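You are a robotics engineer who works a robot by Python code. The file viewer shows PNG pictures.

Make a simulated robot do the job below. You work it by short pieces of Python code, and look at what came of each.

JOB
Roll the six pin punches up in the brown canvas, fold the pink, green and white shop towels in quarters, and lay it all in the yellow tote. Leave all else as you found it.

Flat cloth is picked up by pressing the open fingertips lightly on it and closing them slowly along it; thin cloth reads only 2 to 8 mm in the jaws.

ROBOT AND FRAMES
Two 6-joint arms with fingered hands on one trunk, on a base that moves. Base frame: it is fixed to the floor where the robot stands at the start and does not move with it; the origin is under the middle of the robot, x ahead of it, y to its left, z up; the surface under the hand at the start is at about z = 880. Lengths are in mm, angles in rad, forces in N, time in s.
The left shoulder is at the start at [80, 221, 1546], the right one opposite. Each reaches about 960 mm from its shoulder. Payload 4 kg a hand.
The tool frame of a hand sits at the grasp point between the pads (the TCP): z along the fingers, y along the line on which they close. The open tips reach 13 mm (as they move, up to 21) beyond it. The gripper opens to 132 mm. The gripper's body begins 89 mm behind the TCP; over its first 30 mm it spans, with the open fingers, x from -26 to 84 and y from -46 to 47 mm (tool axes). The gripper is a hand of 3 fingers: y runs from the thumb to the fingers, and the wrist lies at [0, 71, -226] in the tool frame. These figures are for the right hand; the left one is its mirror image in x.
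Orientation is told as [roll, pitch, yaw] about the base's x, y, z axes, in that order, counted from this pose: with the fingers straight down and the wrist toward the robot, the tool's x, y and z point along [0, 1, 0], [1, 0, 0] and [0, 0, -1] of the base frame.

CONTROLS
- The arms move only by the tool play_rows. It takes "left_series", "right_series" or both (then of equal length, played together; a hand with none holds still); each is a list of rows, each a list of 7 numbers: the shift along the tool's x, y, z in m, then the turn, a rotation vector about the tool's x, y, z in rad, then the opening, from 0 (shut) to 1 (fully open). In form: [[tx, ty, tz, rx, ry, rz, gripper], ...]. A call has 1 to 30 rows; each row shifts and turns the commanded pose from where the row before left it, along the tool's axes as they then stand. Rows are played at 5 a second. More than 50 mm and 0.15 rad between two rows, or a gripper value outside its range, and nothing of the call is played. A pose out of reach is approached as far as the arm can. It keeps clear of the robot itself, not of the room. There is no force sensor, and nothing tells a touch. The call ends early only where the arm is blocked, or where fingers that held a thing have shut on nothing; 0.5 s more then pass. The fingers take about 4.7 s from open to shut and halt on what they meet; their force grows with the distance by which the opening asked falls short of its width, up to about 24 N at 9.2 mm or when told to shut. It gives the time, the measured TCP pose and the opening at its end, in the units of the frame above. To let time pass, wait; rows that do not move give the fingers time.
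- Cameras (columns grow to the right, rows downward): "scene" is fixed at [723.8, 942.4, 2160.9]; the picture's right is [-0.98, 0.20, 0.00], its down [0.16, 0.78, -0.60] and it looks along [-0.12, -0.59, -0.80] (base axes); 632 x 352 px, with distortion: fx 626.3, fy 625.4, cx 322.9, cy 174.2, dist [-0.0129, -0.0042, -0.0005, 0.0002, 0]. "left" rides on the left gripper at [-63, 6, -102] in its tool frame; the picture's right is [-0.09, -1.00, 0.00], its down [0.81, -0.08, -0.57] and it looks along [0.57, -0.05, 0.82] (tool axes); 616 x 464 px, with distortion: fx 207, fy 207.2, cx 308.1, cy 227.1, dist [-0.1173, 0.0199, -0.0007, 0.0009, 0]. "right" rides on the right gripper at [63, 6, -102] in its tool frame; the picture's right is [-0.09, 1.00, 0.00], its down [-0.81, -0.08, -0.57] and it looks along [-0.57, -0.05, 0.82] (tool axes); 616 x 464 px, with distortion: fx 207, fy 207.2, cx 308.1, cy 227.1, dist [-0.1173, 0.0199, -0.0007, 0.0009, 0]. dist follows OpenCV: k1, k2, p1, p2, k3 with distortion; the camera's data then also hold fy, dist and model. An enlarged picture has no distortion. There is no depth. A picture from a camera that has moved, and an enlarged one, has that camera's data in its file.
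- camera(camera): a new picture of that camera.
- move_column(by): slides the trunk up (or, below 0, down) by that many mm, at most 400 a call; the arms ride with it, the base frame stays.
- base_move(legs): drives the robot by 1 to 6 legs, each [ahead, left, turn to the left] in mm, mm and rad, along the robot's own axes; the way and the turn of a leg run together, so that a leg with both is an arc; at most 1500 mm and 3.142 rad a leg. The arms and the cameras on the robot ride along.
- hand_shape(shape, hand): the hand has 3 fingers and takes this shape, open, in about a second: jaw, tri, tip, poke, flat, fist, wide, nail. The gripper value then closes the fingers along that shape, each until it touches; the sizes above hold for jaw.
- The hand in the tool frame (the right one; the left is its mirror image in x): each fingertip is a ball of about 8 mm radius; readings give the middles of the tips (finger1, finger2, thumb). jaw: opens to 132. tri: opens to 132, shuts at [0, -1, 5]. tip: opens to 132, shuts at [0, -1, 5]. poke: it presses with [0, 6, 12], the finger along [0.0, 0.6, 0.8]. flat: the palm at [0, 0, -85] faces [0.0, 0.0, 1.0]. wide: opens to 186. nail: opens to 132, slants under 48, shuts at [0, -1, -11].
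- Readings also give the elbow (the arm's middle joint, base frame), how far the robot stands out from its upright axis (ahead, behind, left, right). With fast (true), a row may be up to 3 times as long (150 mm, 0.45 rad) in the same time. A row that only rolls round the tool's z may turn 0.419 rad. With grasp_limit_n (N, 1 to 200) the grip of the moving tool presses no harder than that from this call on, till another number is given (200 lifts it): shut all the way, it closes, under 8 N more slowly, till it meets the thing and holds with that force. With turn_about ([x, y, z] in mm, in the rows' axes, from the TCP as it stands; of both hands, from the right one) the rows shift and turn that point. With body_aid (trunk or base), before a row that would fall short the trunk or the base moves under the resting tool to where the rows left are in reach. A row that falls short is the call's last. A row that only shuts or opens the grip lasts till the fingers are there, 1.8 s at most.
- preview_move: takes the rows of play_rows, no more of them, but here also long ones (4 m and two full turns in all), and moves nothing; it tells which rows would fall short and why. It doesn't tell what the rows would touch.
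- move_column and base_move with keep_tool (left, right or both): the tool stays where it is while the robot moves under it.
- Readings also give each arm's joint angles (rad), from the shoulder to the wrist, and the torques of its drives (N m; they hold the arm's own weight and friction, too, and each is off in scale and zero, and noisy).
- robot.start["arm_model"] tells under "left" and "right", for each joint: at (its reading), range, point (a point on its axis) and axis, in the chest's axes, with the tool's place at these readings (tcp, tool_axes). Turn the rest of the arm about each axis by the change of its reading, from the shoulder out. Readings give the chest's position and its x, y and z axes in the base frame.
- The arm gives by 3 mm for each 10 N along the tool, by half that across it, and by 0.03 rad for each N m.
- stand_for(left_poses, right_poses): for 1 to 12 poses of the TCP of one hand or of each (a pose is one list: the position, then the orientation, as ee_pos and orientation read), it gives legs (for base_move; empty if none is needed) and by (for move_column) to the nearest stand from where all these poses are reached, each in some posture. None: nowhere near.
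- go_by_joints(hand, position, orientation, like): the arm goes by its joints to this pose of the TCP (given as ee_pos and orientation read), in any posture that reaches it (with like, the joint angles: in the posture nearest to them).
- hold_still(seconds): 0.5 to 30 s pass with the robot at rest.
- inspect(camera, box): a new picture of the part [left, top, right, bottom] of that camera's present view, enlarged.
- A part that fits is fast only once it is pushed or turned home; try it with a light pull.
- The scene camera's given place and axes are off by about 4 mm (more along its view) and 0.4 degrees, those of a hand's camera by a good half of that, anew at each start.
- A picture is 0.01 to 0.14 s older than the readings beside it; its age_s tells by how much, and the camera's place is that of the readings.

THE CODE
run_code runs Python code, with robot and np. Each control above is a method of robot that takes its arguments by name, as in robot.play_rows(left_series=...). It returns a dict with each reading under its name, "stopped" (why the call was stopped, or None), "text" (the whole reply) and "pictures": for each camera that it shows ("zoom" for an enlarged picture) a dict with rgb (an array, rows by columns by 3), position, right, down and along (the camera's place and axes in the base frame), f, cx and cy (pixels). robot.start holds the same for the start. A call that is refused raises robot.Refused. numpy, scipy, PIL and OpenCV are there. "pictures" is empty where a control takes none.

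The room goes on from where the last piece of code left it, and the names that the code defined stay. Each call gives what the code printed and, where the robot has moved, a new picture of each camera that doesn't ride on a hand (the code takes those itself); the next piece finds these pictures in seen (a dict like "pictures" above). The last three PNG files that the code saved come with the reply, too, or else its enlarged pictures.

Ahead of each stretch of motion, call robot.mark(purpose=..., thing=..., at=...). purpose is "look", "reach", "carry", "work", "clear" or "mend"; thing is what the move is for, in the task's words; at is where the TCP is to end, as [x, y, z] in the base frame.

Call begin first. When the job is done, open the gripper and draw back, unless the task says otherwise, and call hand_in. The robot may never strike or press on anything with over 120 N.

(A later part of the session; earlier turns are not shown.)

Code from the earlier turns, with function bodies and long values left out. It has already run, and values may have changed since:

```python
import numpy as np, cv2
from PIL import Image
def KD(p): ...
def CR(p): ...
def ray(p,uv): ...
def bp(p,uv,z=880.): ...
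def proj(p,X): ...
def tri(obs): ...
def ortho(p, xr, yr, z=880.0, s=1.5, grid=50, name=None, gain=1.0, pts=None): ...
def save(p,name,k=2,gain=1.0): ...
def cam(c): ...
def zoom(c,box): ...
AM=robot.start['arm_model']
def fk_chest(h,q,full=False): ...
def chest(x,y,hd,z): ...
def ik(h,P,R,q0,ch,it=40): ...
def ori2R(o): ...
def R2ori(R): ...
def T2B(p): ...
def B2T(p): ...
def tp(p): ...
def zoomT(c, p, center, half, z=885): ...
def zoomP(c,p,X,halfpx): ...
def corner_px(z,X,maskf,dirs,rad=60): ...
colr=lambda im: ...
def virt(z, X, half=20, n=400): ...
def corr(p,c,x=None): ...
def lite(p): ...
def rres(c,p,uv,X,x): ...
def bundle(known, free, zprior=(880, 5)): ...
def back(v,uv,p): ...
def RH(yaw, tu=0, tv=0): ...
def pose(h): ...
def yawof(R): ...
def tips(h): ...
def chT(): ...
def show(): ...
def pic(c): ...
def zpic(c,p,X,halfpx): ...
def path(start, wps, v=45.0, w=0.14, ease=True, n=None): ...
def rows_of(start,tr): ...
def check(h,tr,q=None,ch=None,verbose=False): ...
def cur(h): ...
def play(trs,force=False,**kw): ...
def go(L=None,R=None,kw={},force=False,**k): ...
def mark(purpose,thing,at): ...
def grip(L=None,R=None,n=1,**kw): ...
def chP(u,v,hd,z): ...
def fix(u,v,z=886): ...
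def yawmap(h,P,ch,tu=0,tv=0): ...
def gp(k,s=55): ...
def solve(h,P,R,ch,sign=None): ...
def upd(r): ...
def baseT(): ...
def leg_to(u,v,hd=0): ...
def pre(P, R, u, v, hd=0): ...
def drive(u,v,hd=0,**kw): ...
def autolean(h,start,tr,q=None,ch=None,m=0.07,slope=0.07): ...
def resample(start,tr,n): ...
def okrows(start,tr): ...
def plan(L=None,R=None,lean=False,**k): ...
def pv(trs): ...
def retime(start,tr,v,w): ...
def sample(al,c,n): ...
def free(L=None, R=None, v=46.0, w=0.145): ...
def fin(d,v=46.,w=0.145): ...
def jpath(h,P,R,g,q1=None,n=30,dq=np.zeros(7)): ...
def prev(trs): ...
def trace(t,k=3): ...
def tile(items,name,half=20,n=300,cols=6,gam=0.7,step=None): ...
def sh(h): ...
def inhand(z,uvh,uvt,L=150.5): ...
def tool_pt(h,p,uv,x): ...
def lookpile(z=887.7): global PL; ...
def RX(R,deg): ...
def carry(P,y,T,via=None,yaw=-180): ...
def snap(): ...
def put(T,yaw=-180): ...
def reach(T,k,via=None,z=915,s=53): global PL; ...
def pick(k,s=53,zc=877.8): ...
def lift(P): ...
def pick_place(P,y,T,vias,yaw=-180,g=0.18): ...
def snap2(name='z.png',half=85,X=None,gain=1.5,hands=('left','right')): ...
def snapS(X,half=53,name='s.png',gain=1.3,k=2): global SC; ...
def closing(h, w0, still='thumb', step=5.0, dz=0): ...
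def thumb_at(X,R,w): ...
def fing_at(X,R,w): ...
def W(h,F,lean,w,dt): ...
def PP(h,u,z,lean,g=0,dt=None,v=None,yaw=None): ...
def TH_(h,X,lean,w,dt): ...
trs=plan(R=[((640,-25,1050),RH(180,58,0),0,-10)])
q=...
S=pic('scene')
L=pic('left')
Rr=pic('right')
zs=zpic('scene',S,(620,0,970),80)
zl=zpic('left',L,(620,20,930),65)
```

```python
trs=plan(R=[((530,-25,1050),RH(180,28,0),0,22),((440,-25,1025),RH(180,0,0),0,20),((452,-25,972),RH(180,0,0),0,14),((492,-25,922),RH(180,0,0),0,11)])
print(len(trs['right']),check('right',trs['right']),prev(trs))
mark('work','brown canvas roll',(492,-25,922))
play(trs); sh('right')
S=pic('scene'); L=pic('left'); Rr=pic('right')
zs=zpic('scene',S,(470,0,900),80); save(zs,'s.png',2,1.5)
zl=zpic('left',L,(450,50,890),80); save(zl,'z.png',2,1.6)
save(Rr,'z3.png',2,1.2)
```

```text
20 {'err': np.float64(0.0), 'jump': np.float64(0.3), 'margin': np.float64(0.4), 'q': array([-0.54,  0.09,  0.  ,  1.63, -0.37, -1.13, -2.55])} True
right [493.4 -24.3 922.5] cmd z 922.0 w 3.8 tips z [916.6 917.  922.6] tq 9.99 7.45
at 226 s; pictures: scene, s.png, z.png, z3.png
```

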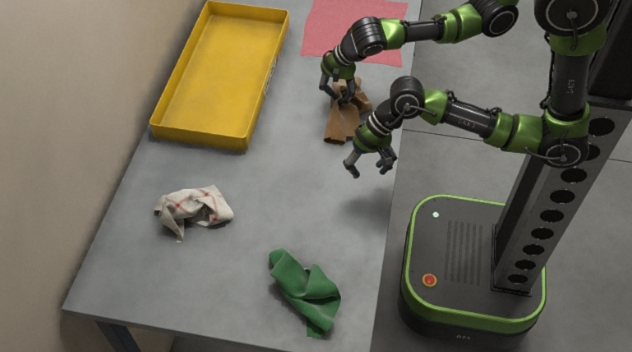

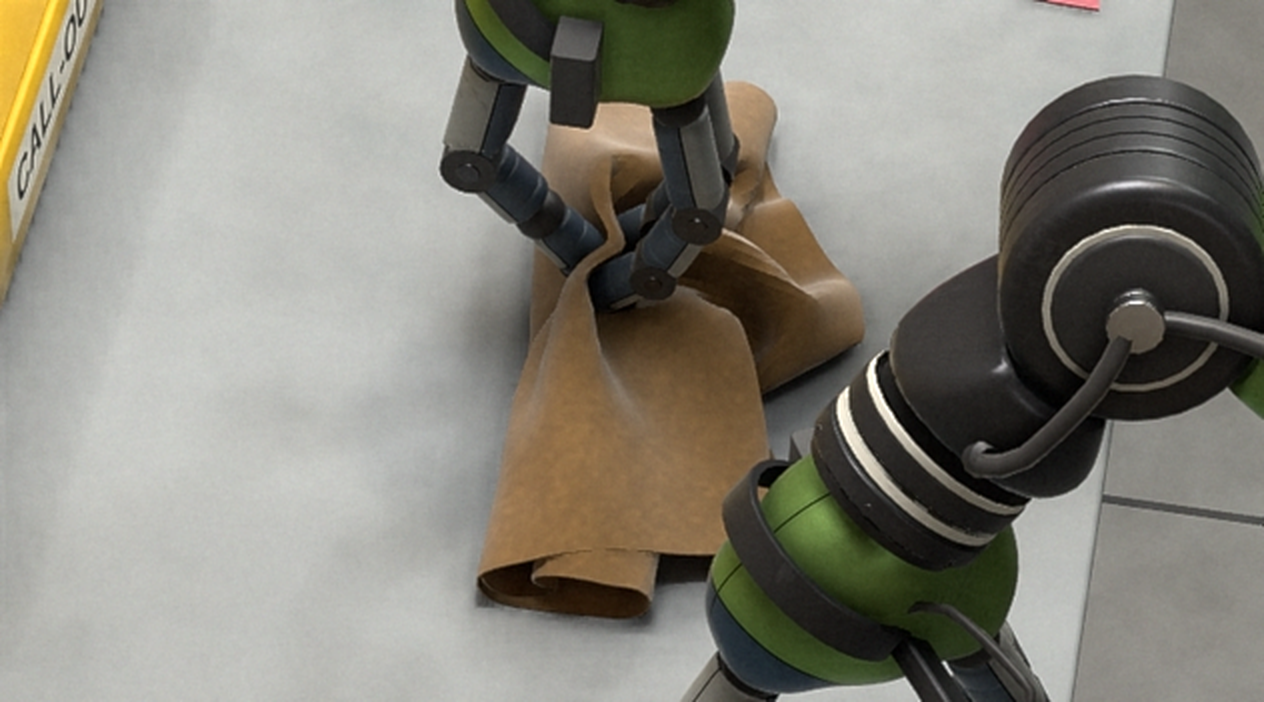

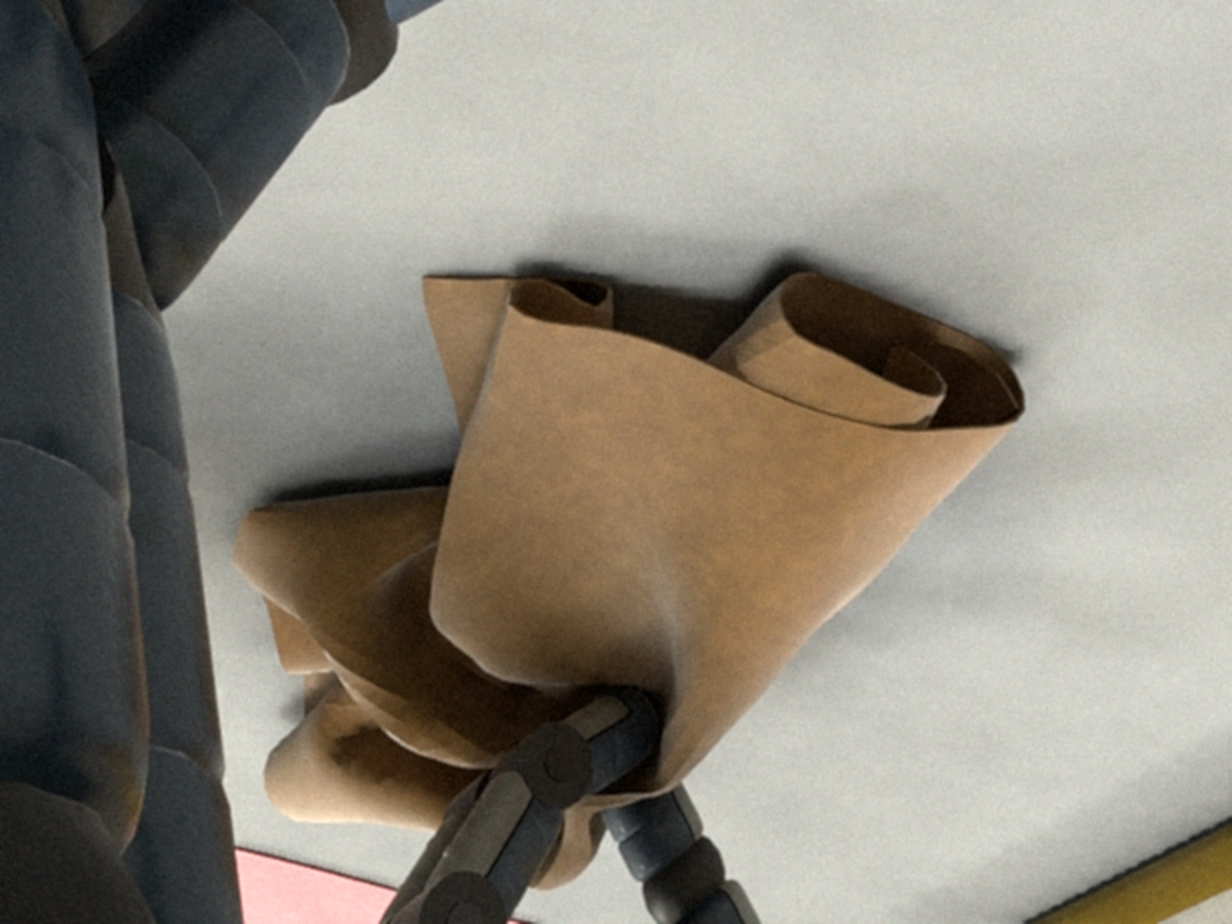

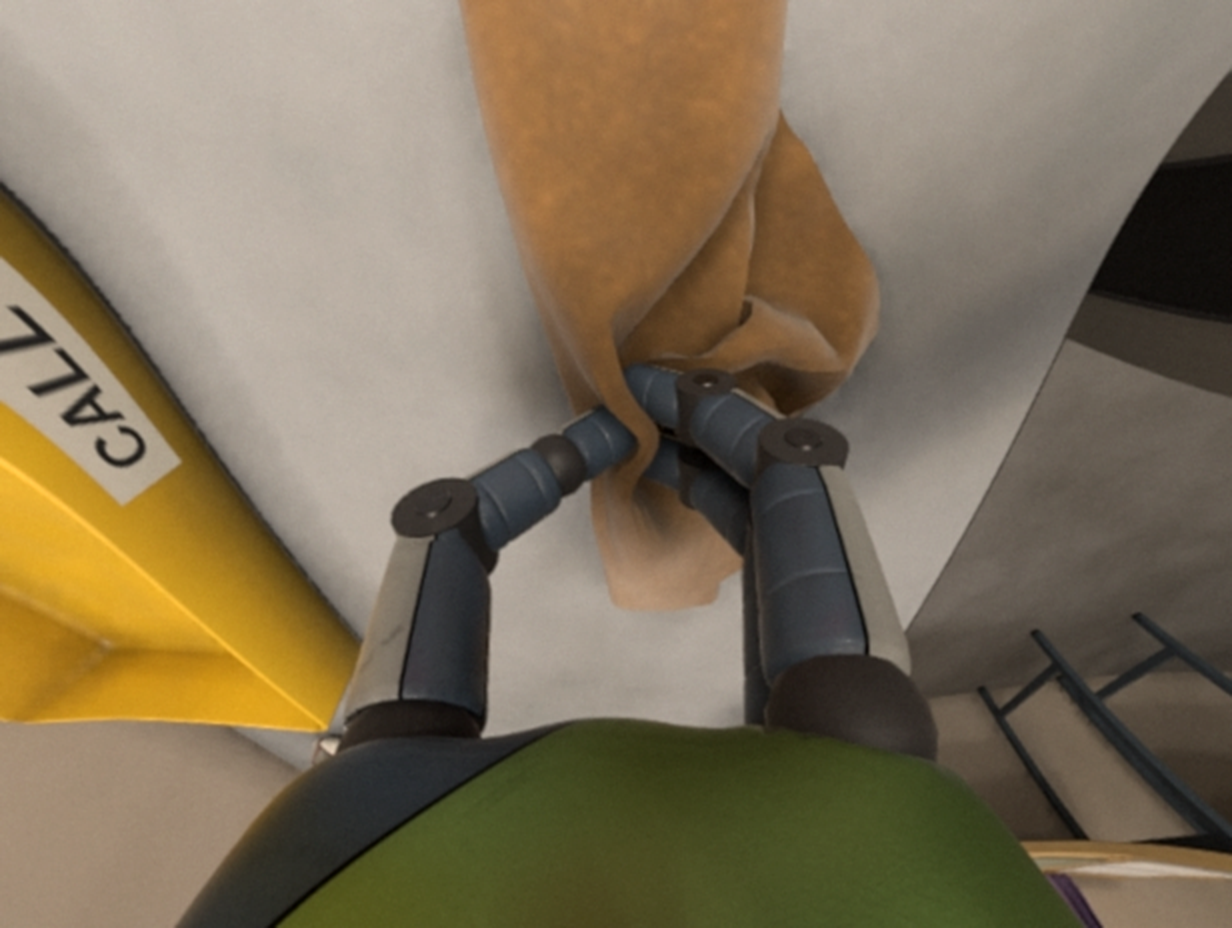

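```python
trs=plan(R=[((530,-25,918),RH(180,0,0),0,11),((566,-25,906),RH(180,-6,0),0,10)])
print(len(trs['right']),check('right',trs['right']),prev(trs))
mark('work','brown canvas roll',(566,-25,906))
play(trs); sh('right')
def look3(X,hs=80,hl=80,XL=None):
    global S,L,Rr,zs,zl
    S=pic('scene'); L=pic('left'); Rr=pic('right')
    zs=zpic('scene',S,X,hs); save(zs,'s.png',2,1.5)
    zl=zpic('left',L,X if XL is None else XL,hl); save(zl,'z.png',2,1.6)
    save(Rr,'z3.png',2,1.2)
look3((520,0,900),XL=(500,50,890))
```

```text
8 {'err': np.float64(0.0), 'jump': np.float64(0.06), 'margin': np.float64(0.36), 'q': array([-0.44,  0.34,  0.  ,  1.27, -0.27, -1.08, -2.64])} True
right [567.7 -23.  916.9] cmd z 906.0 w 5.1 tips z [913.8 914.4 916.9] tq 5.58 -0.62
at 229 s; pictures: scene, s.png, z.png, z3.png
```

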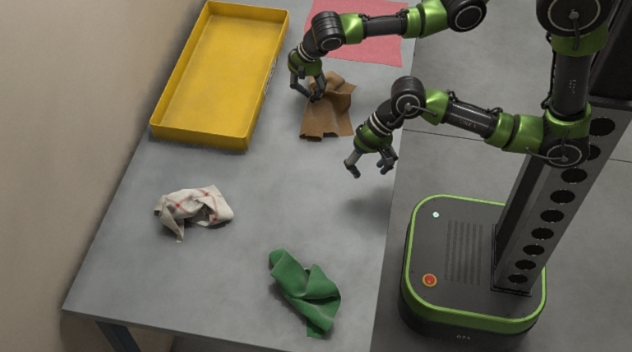

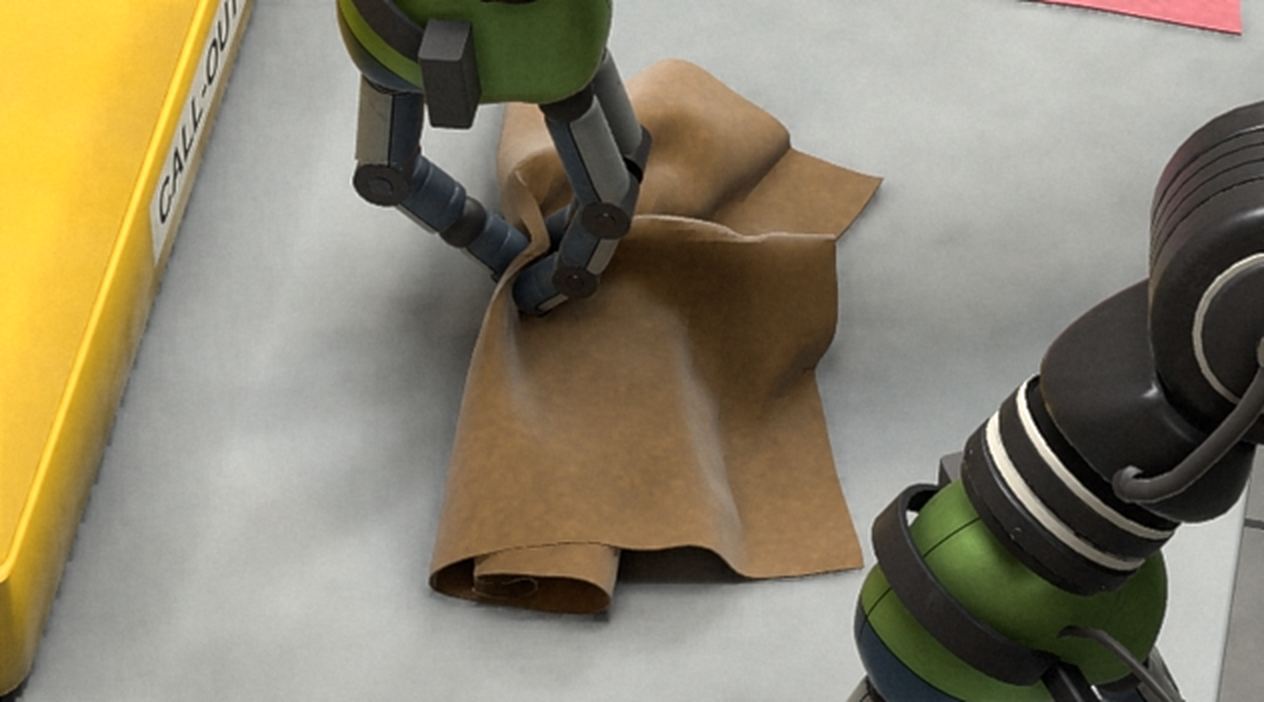

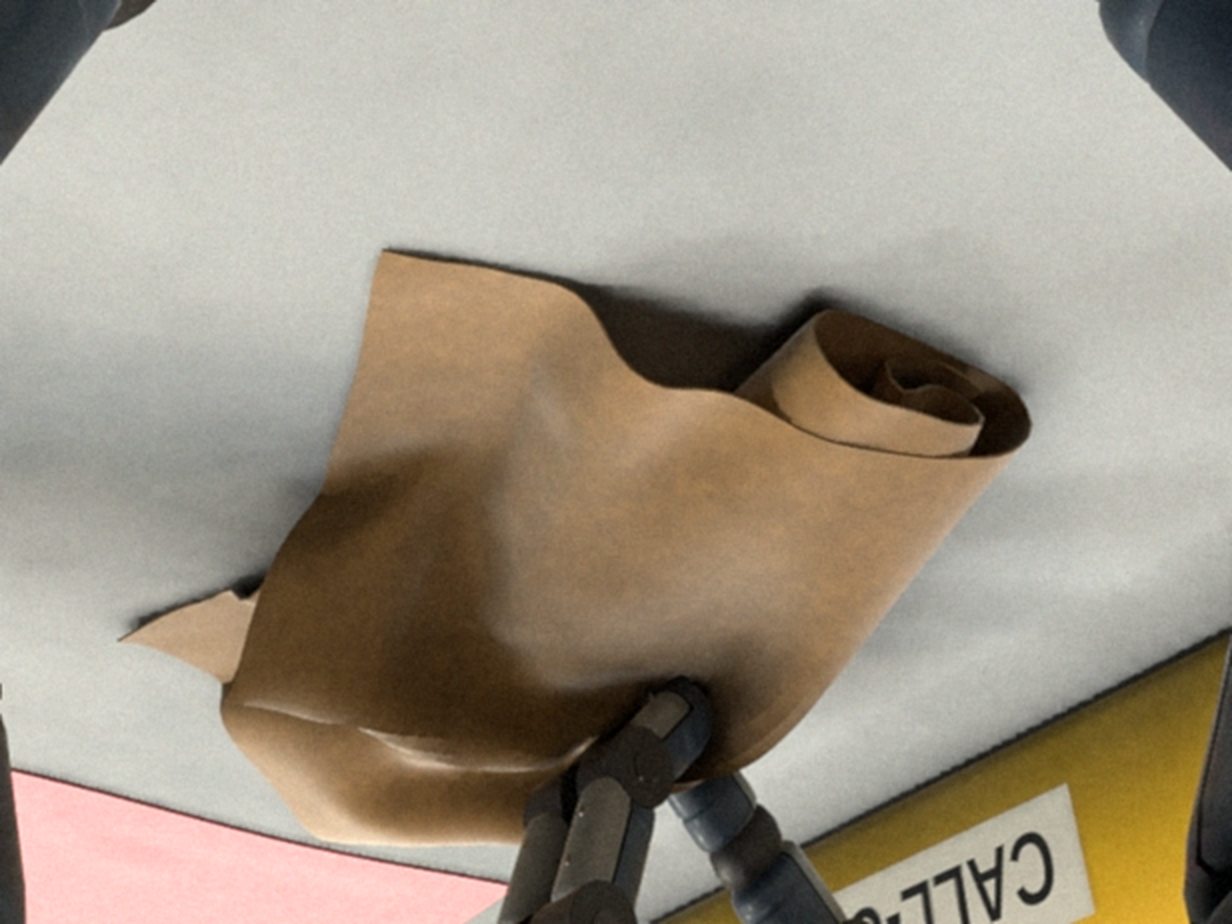

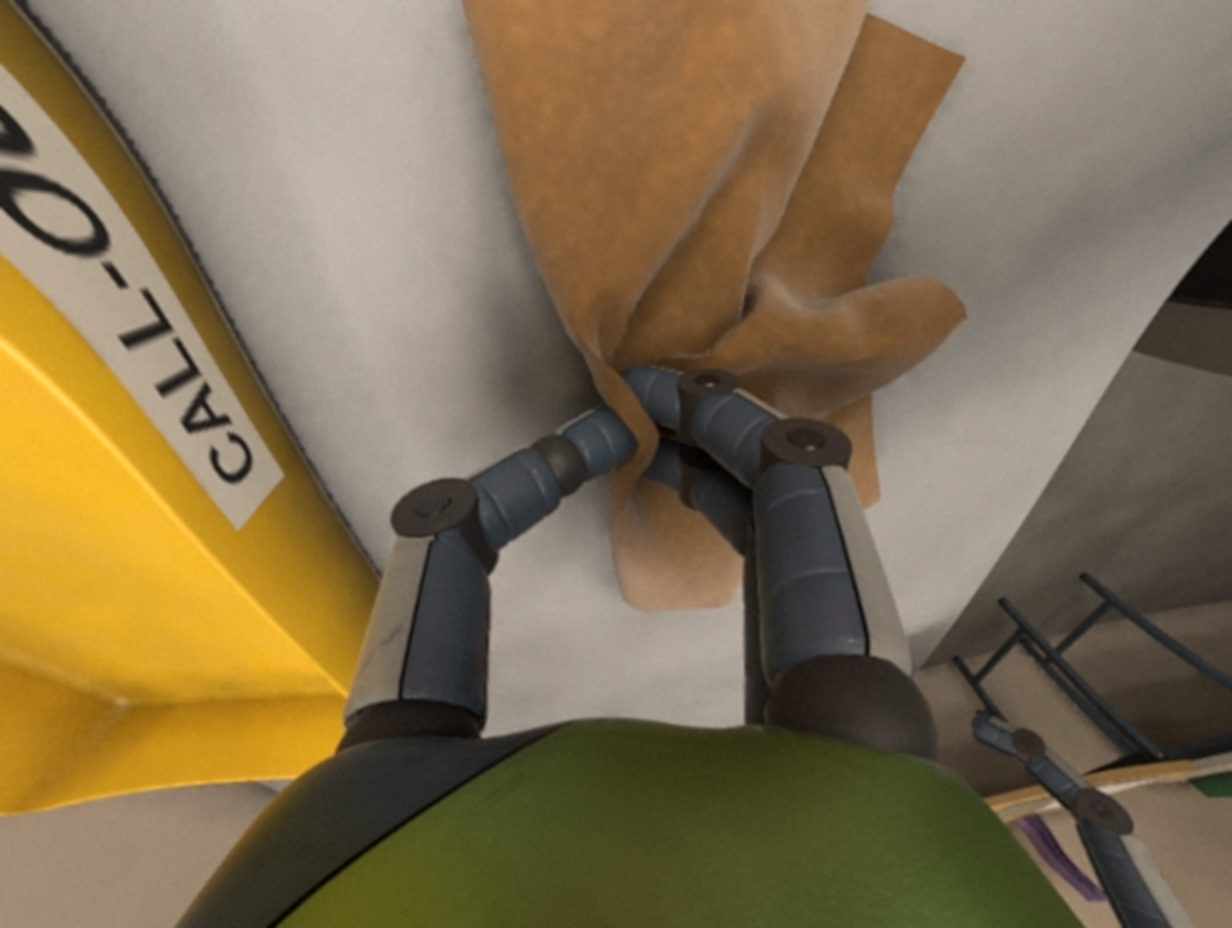

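```python
mark('clear','brown canvas roll',(545,-25,950))
go(R=[((567,-25,917),RH(180,-6,0),0,-2),((574,-25,922),RH(180,-4,0),0.16,-4),((574,-25,926),RH(180,-2,0),0.28,-3),((545,-25,955),RH(180,0,0),0.35,-3)],kw=dict(grasp_limit_n=200))
sh('right')
look3((520,0,900),XL=(500,50,890))
```

```text
right [546.1 -24.3 953.9] cmd z 955.0 w 45.3 tips z [948.3 949.2 949.4] tq 12.34 7.9
at 232 s; pictures: scene, s.png, z.png, z3.png
```

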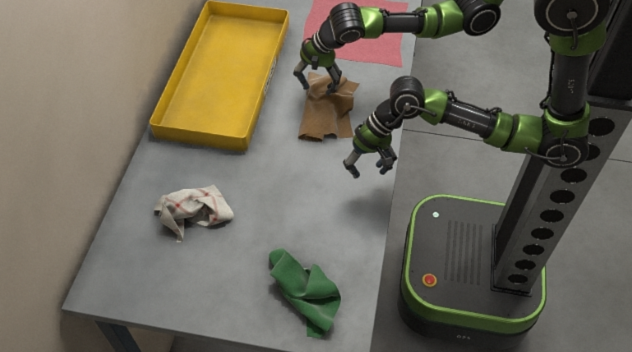

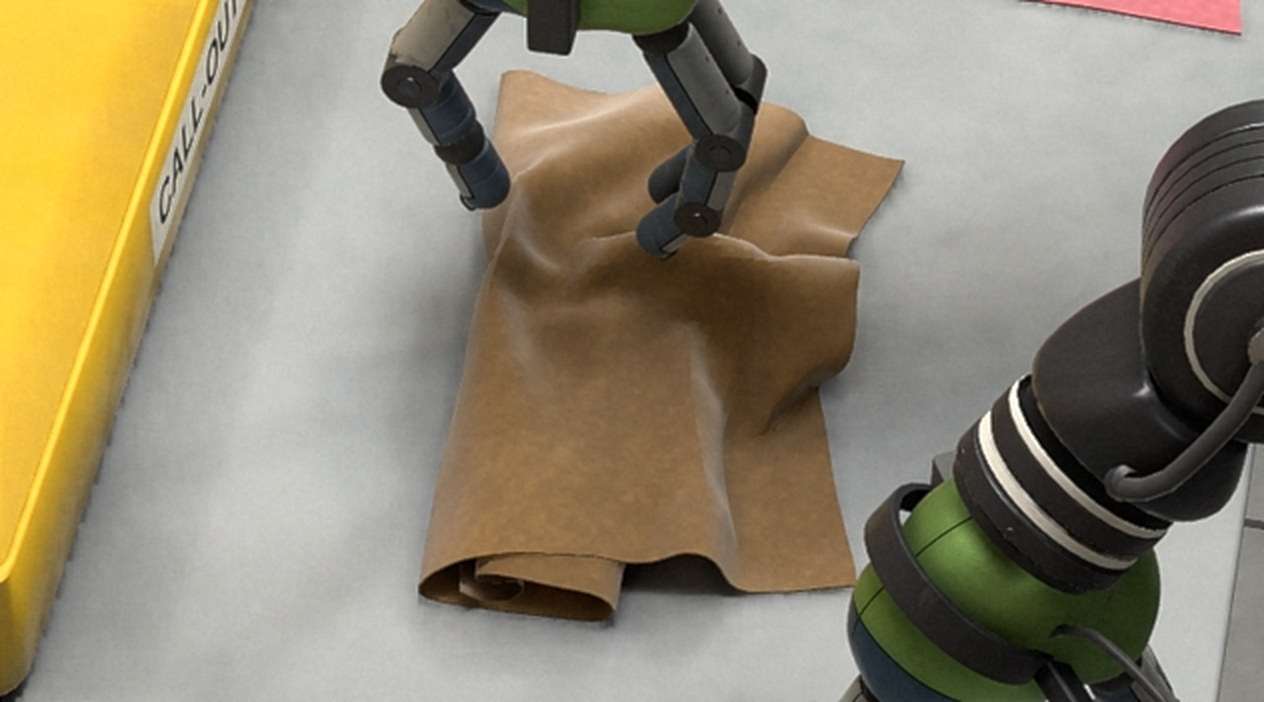

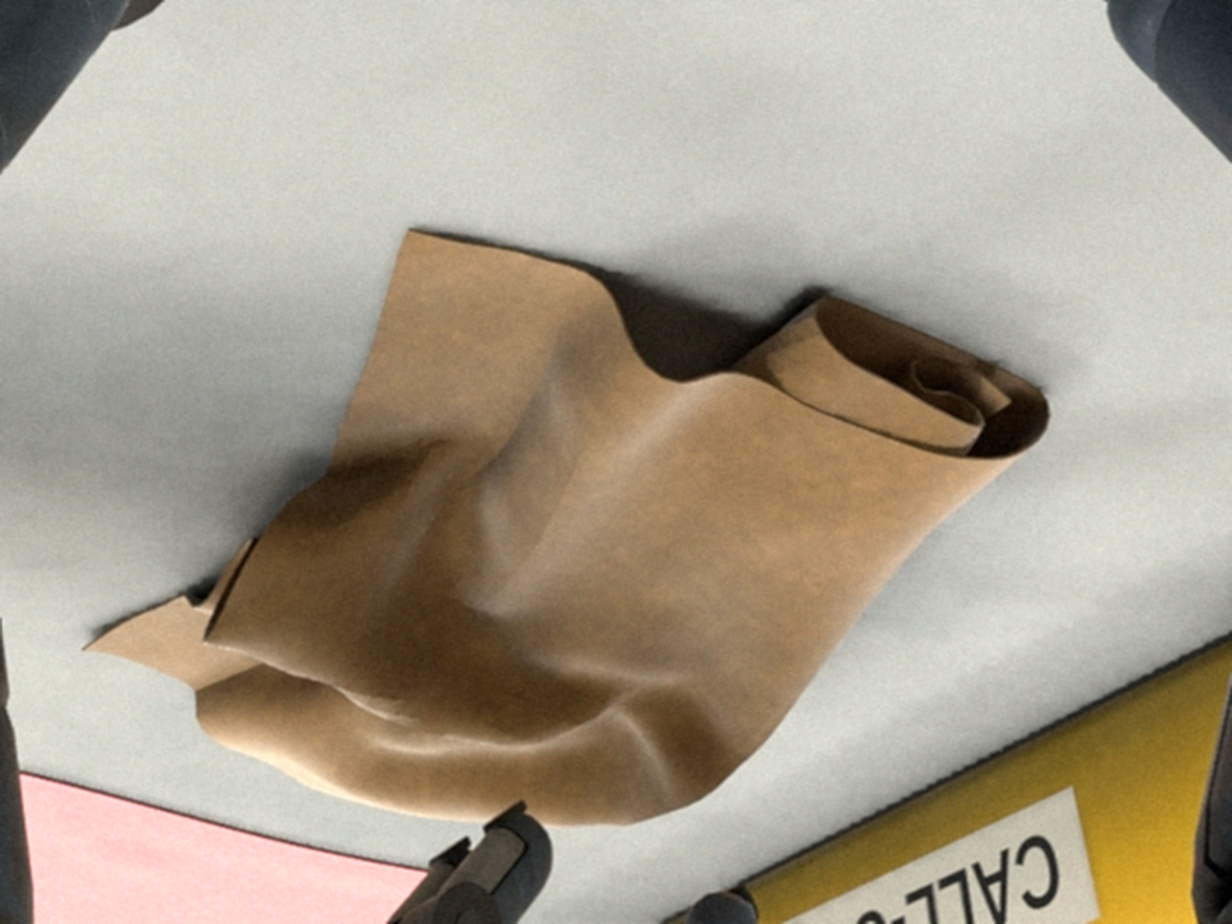

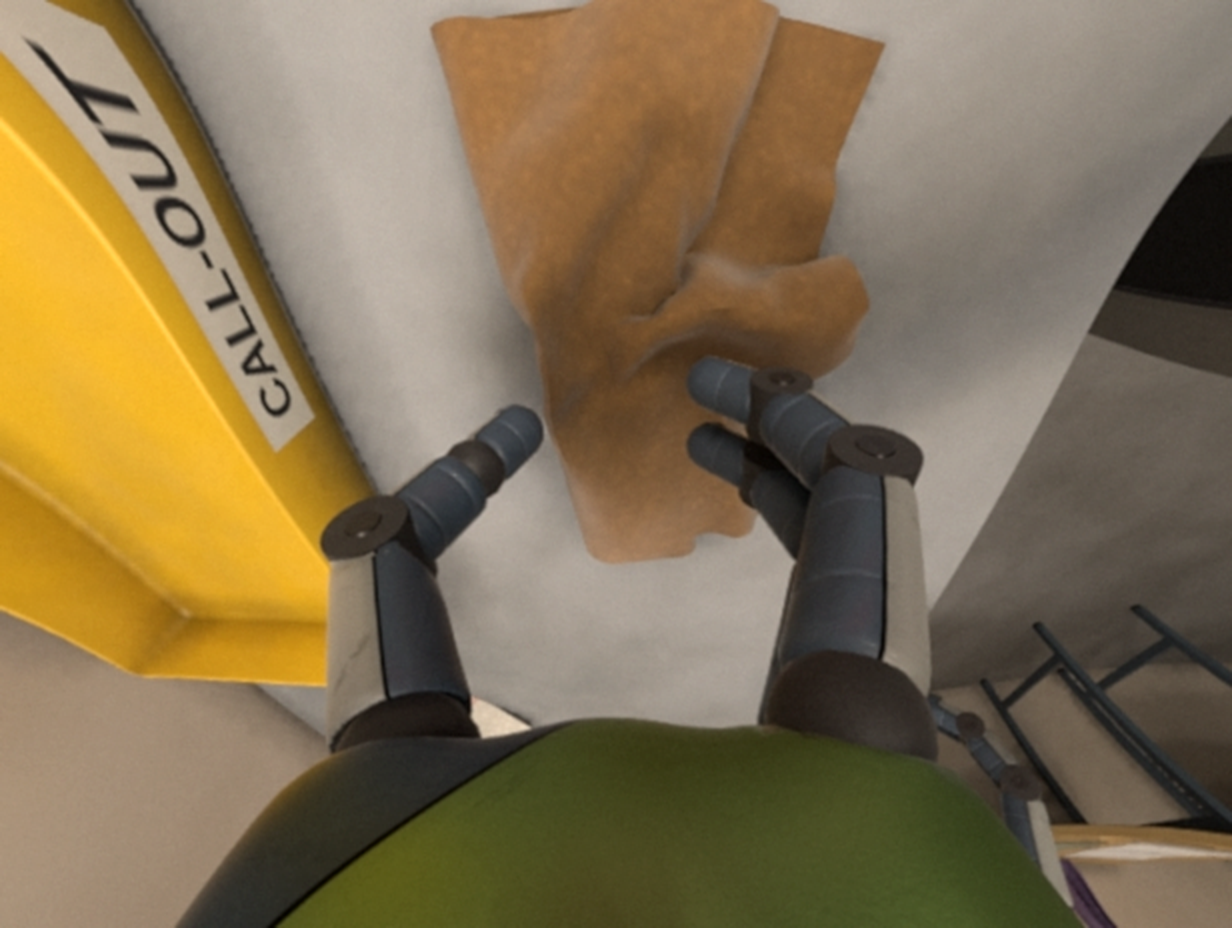

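```python
a=ortho(zs,(390,620),(-180,150),z=886,s=3,grid=20,name='o.png',gain=1.6)
b=ortho(Rr,(390,620),(-180,150),z=886,s=3,grid=20,name='o2.png',gain=1.2)
ze=zpic('left',L,(535,100,890),30); save(ze,'z.png',2,2.4)
for n,o in [('tail L corner',[(zs,(856/2,586/2)),(zl,(410/2,229/2))]),('pleat',[(zs,(858/2,261/2)),(zl,(205/2,638/2))]),('R corner',[(zs,(905/2,160/2)),(zl,(83/2,650/2))]),
  ('near fold L',[(zs,(612/2,618/2)),(zl,(822/2,297/2))]),('far fold L',[(zs,(418/2,590/2)),(zl,(1048/2,410/2))]),('far fold R',[(zs,(505/2,72/2)),(Rr,(435/2,22/2))])]:
    X,r=tri(o); print(n,X.round(1),np.round(r,1))
```

```text
tail L corner [430.7  75.6 884.7] [0.7 0.7]
pleat [452.  -51.3 908.4] [0.9 0.9]
R corner [ 445.8 -127.2  884.8] [0.6 0.6]
near fold L [508.2 108.1 887.7] [0.9 0.9]
far fold L [574.8 106.  886.4] [0.4 0.4]
far fold R [ 596.8 -146.9  881.7] [0.5 0.5]
at 232 s; pictures: o.png, o2.png, z.png
```

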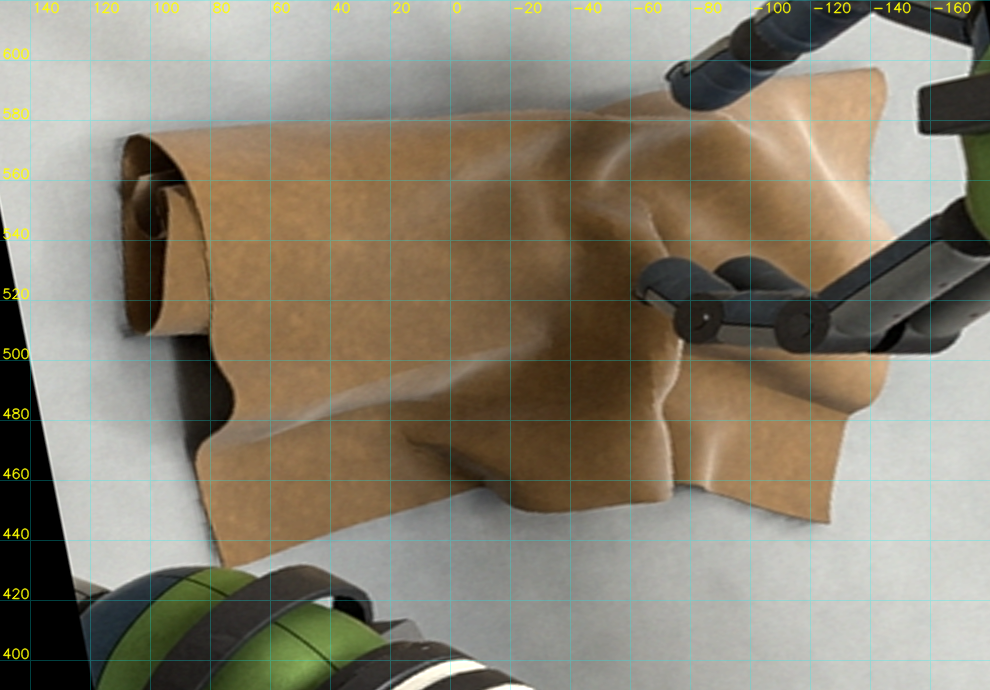

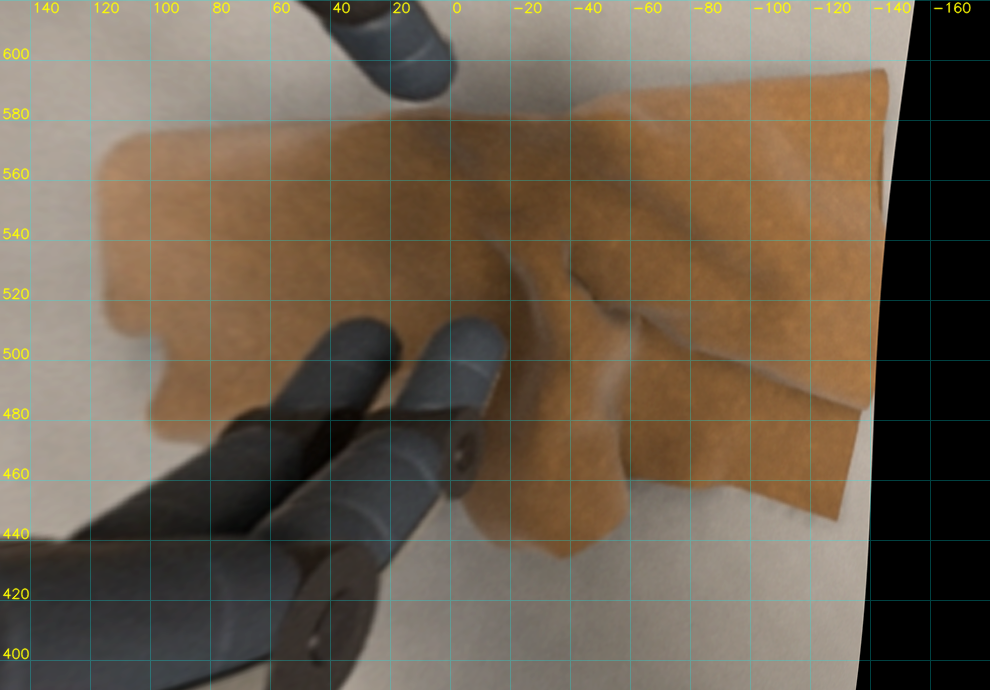

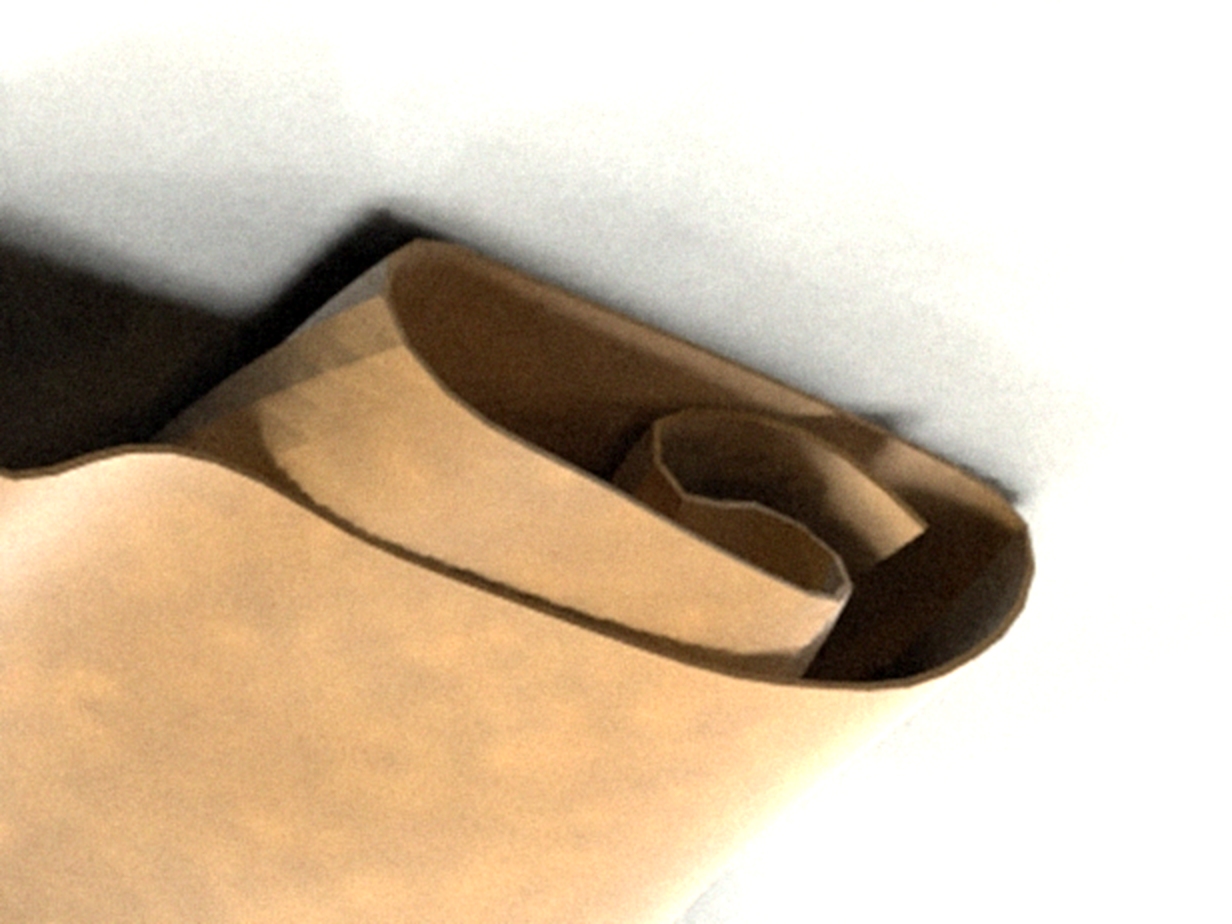

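```python
trs=plan(L=[((470,150,965),RH(-168),0.5,30),((541,84,935),RH(-180),0.56,20)],R=[((556,-85,955),RH(180),0.5,20),((562,-122,935),RH(180),0.56,14)])
for h in trs: print(len(trs[h]),check(h,trs[h]))
print(prev(trs)); print(AM['left']['range'])
mark('reach','brown canvas roll',(562,-122,935))
play(trs); show()
snap2('z.png',half=110)
snapS((540,-20,900),80)
```

```text
10 {'err': np.float64(0.0), 'jump': np.float64(0.07), 'margin': np.float64(0.18), 'q': array([-0.28,  0.12,  0.  ,  1.64, -0.2 , -1.09, -2.83])}
10 {'err': np.float64(0.0), 'jump': np.float64(0.03), 'margin': np.float64(0.16), 'q': array([-0.27,  0.17,  0.  ,  1.58, -0.19, -1.07, -2.84])}
True
[[-1.8675, 1.8675], [-1.15192, 2.16421], [0.0, 0.0], [0.03491, 2.56563], [-2.86234, 2.86234], [-2.00713, 2.00713], [-3.00197, 3.00197]]
left [542.5  83.9 934.3] yaw -179.9 z [ 0. -0. -1.] w 73.0 q [-0.29  0.11  0.    1.66 -0.21 -1.09 -2.82]
right [ 562.8 -121.6  934.7] yaw -179.8 z [-0.  0. -1.] w 73.4 q [-0.27  0.16  0.    1.59 -0.19 -1.08 -2.85]
t 234.7 base [-15. -19.] -0.003 chest z 1501.0 stopped None
at 235 s; pictures: scene, z.png, s.png
```

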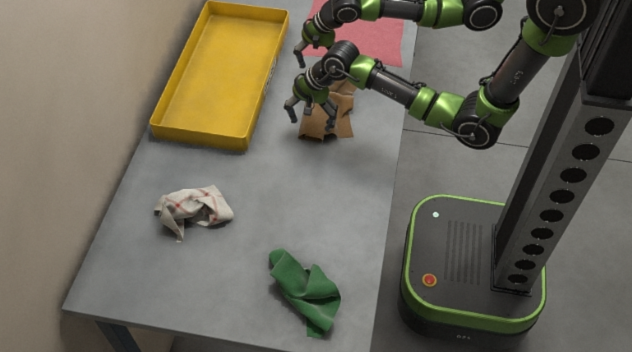

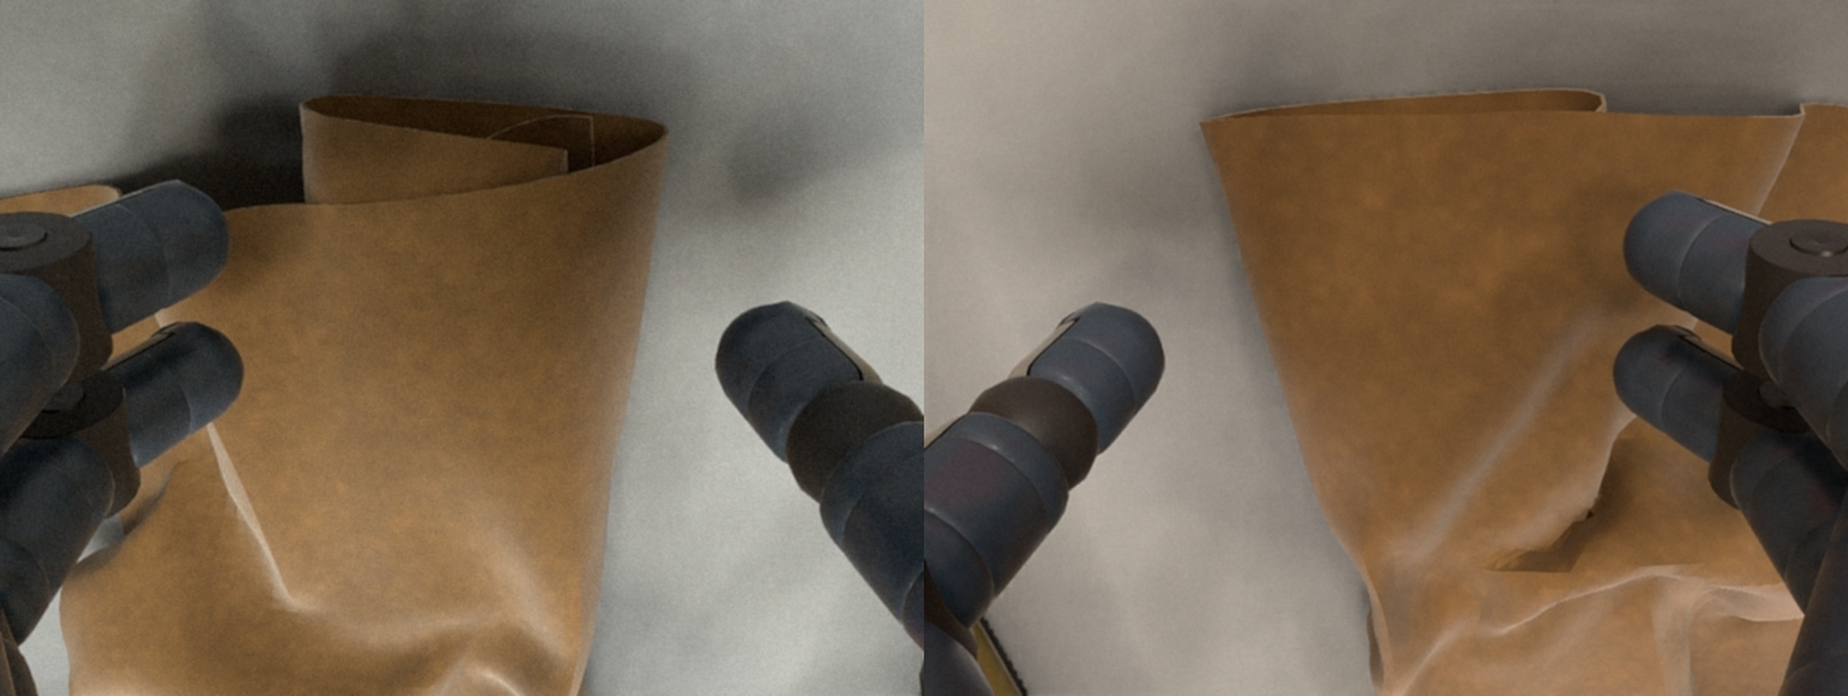

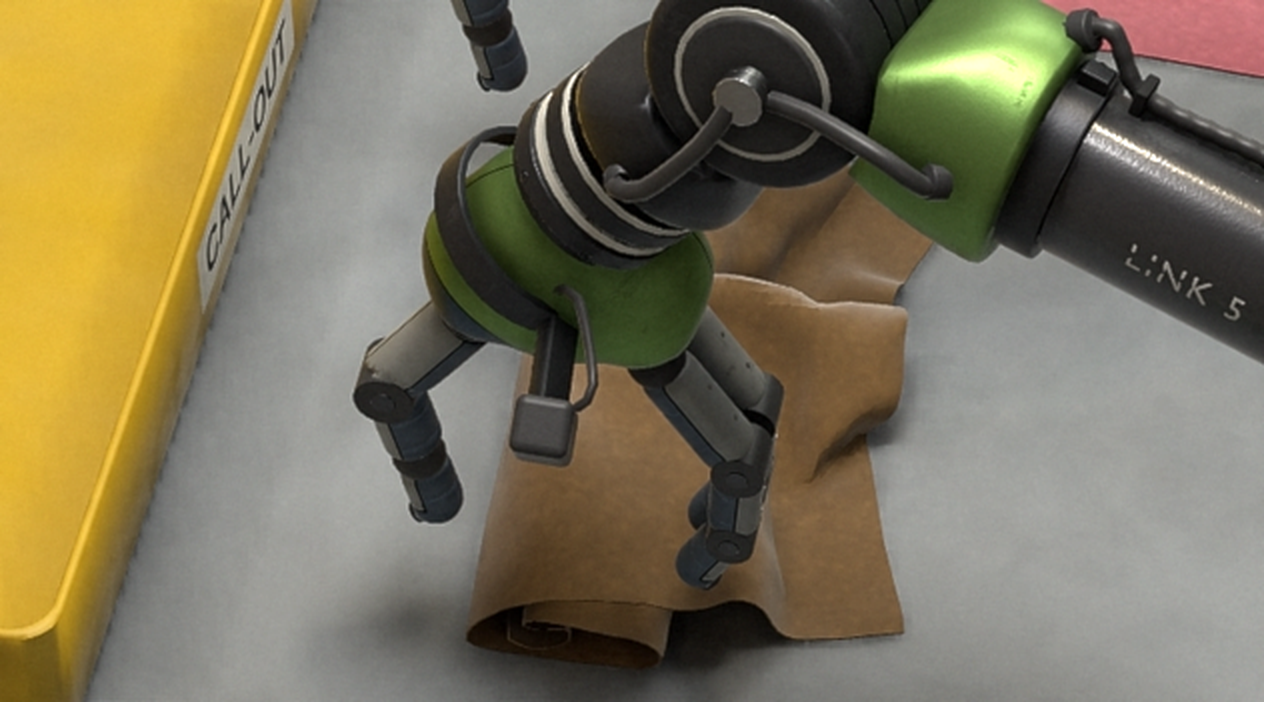

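```python
L=pic('left'); Rr=pic('right')
ortho(L,(460,620),(10,130),z=888,s=5,grid=10,name='o.png',gain=1.7)
ortho(Rr,(460,620),(-170,-50),z=888,s=5,grid=10,name='o2.png',gain=1.4)
Image.fromarray(np.hstack([np.array(Image.open('o.png')),np.array(Image.open('o2.png'))])).save('z.png')
import os; os.remove('o.png'); os.remove('o2.png')
```

```text
at 235 s; pictures: z.png
```

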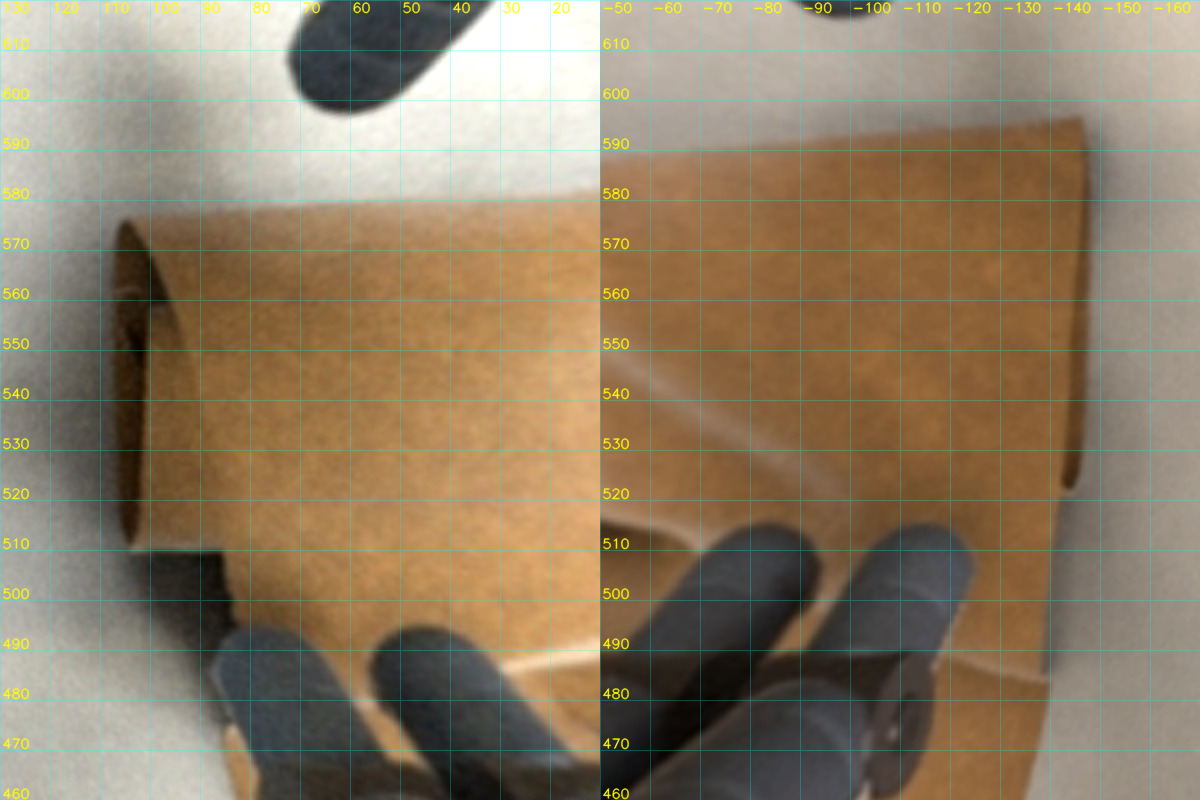

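```python
mark('reach','brown canvas roll',(557,-122,895))
go(L=[((542.5,82,905),RH(-180),0.57,-3),((542.5,82,895),RH(-180),0.57,-2)],R=[((557,-122,905),RH(180),0.61,-3),((557,-122,895),RH(180),0.61,-2)])
sh('left');sh('right')
snap2('z.png',half=110)
```

```text
left [544.1  81.5 894.8] cmd z 895.0 w 73.8 tips z [889.2 889.6 890.4] tq 10.27 6.01 
right [ 557.8 -121.8  894.7] cmd z 895.0 w 80.0 tips z [889.8 889.8 891. ] tq 9.72 6.55
at 236 s; pictures: scene, z.png
```

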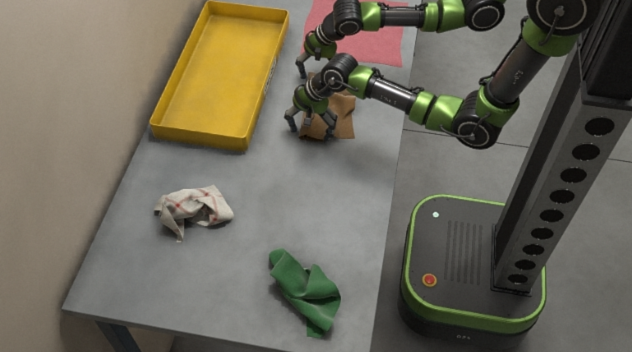

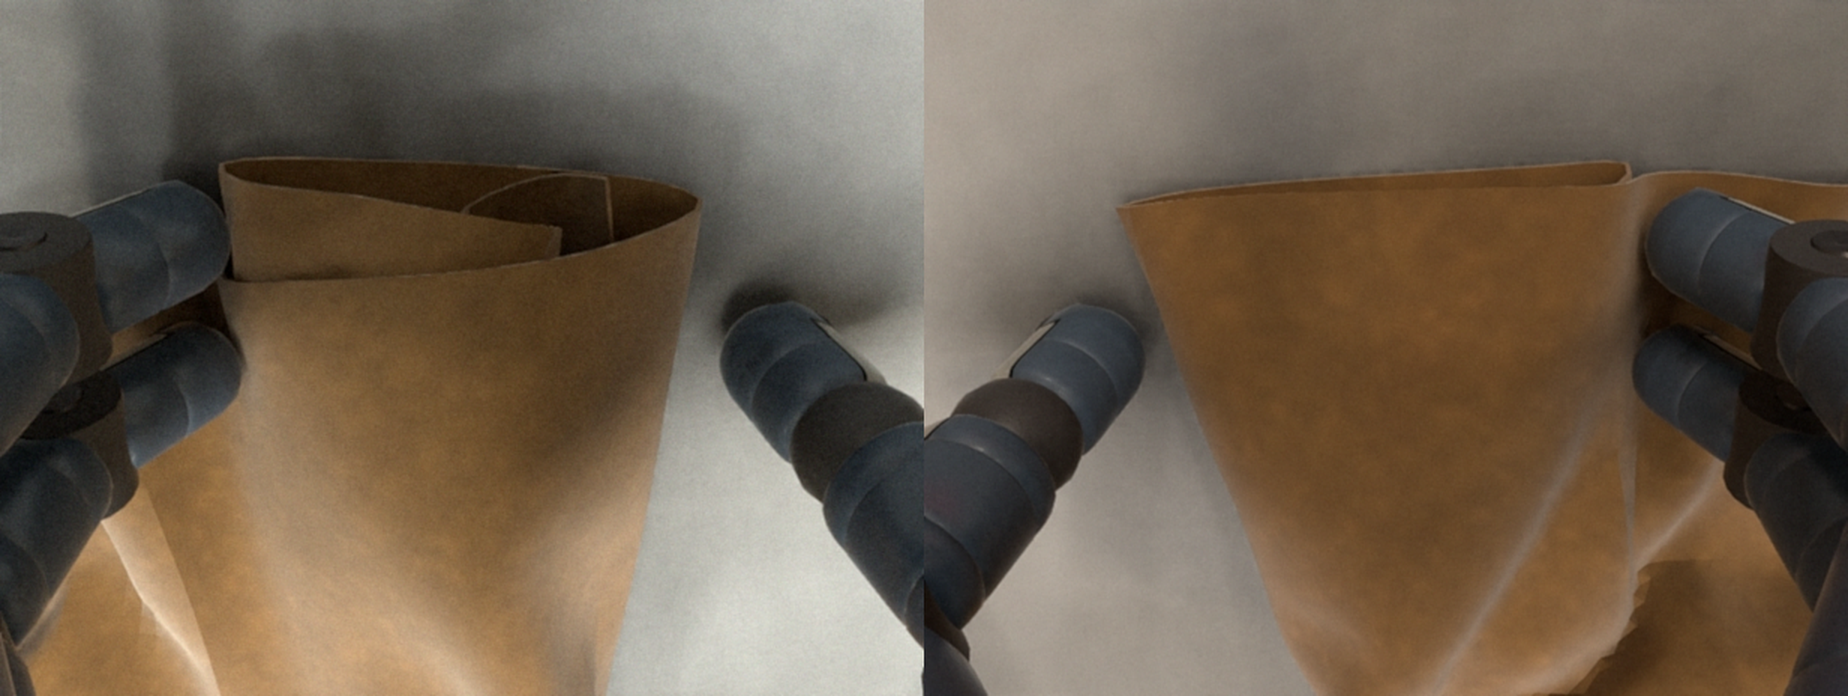

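```python
mark('work','brown canvas roll',(553,-122,893))
go(L=[((542.5,82,893.3),RH(-180,-1),0.57,-1),((545,82,893.3),RH(-180,-1),0.0,-15),(None,None,0,-2)],R=[((557,-122,893.0),RH(180,-1),0.61,-1),((553,-122,893.2),RH(180,-1),0.0,-15),(None,None,0,-2)],kw=dict(grasp_limit_n=200))
sh('left');sh('right')
snap2('z.png',half=110); snapS((540,-20,900),80)
```

```text
left [545.7  82.2 892.9] cmd z 893.3 w 9.4 tips z [889.4 889.5 893.5] tq 10.27 6.12 
right [ 553.6 -121.5  892.6] cmd z 893.2 w 9.0 tips z [889.9 889.8 890.8] tq 10.7 7.39
at 245 s; pictures: scene, z.png, s.png
```

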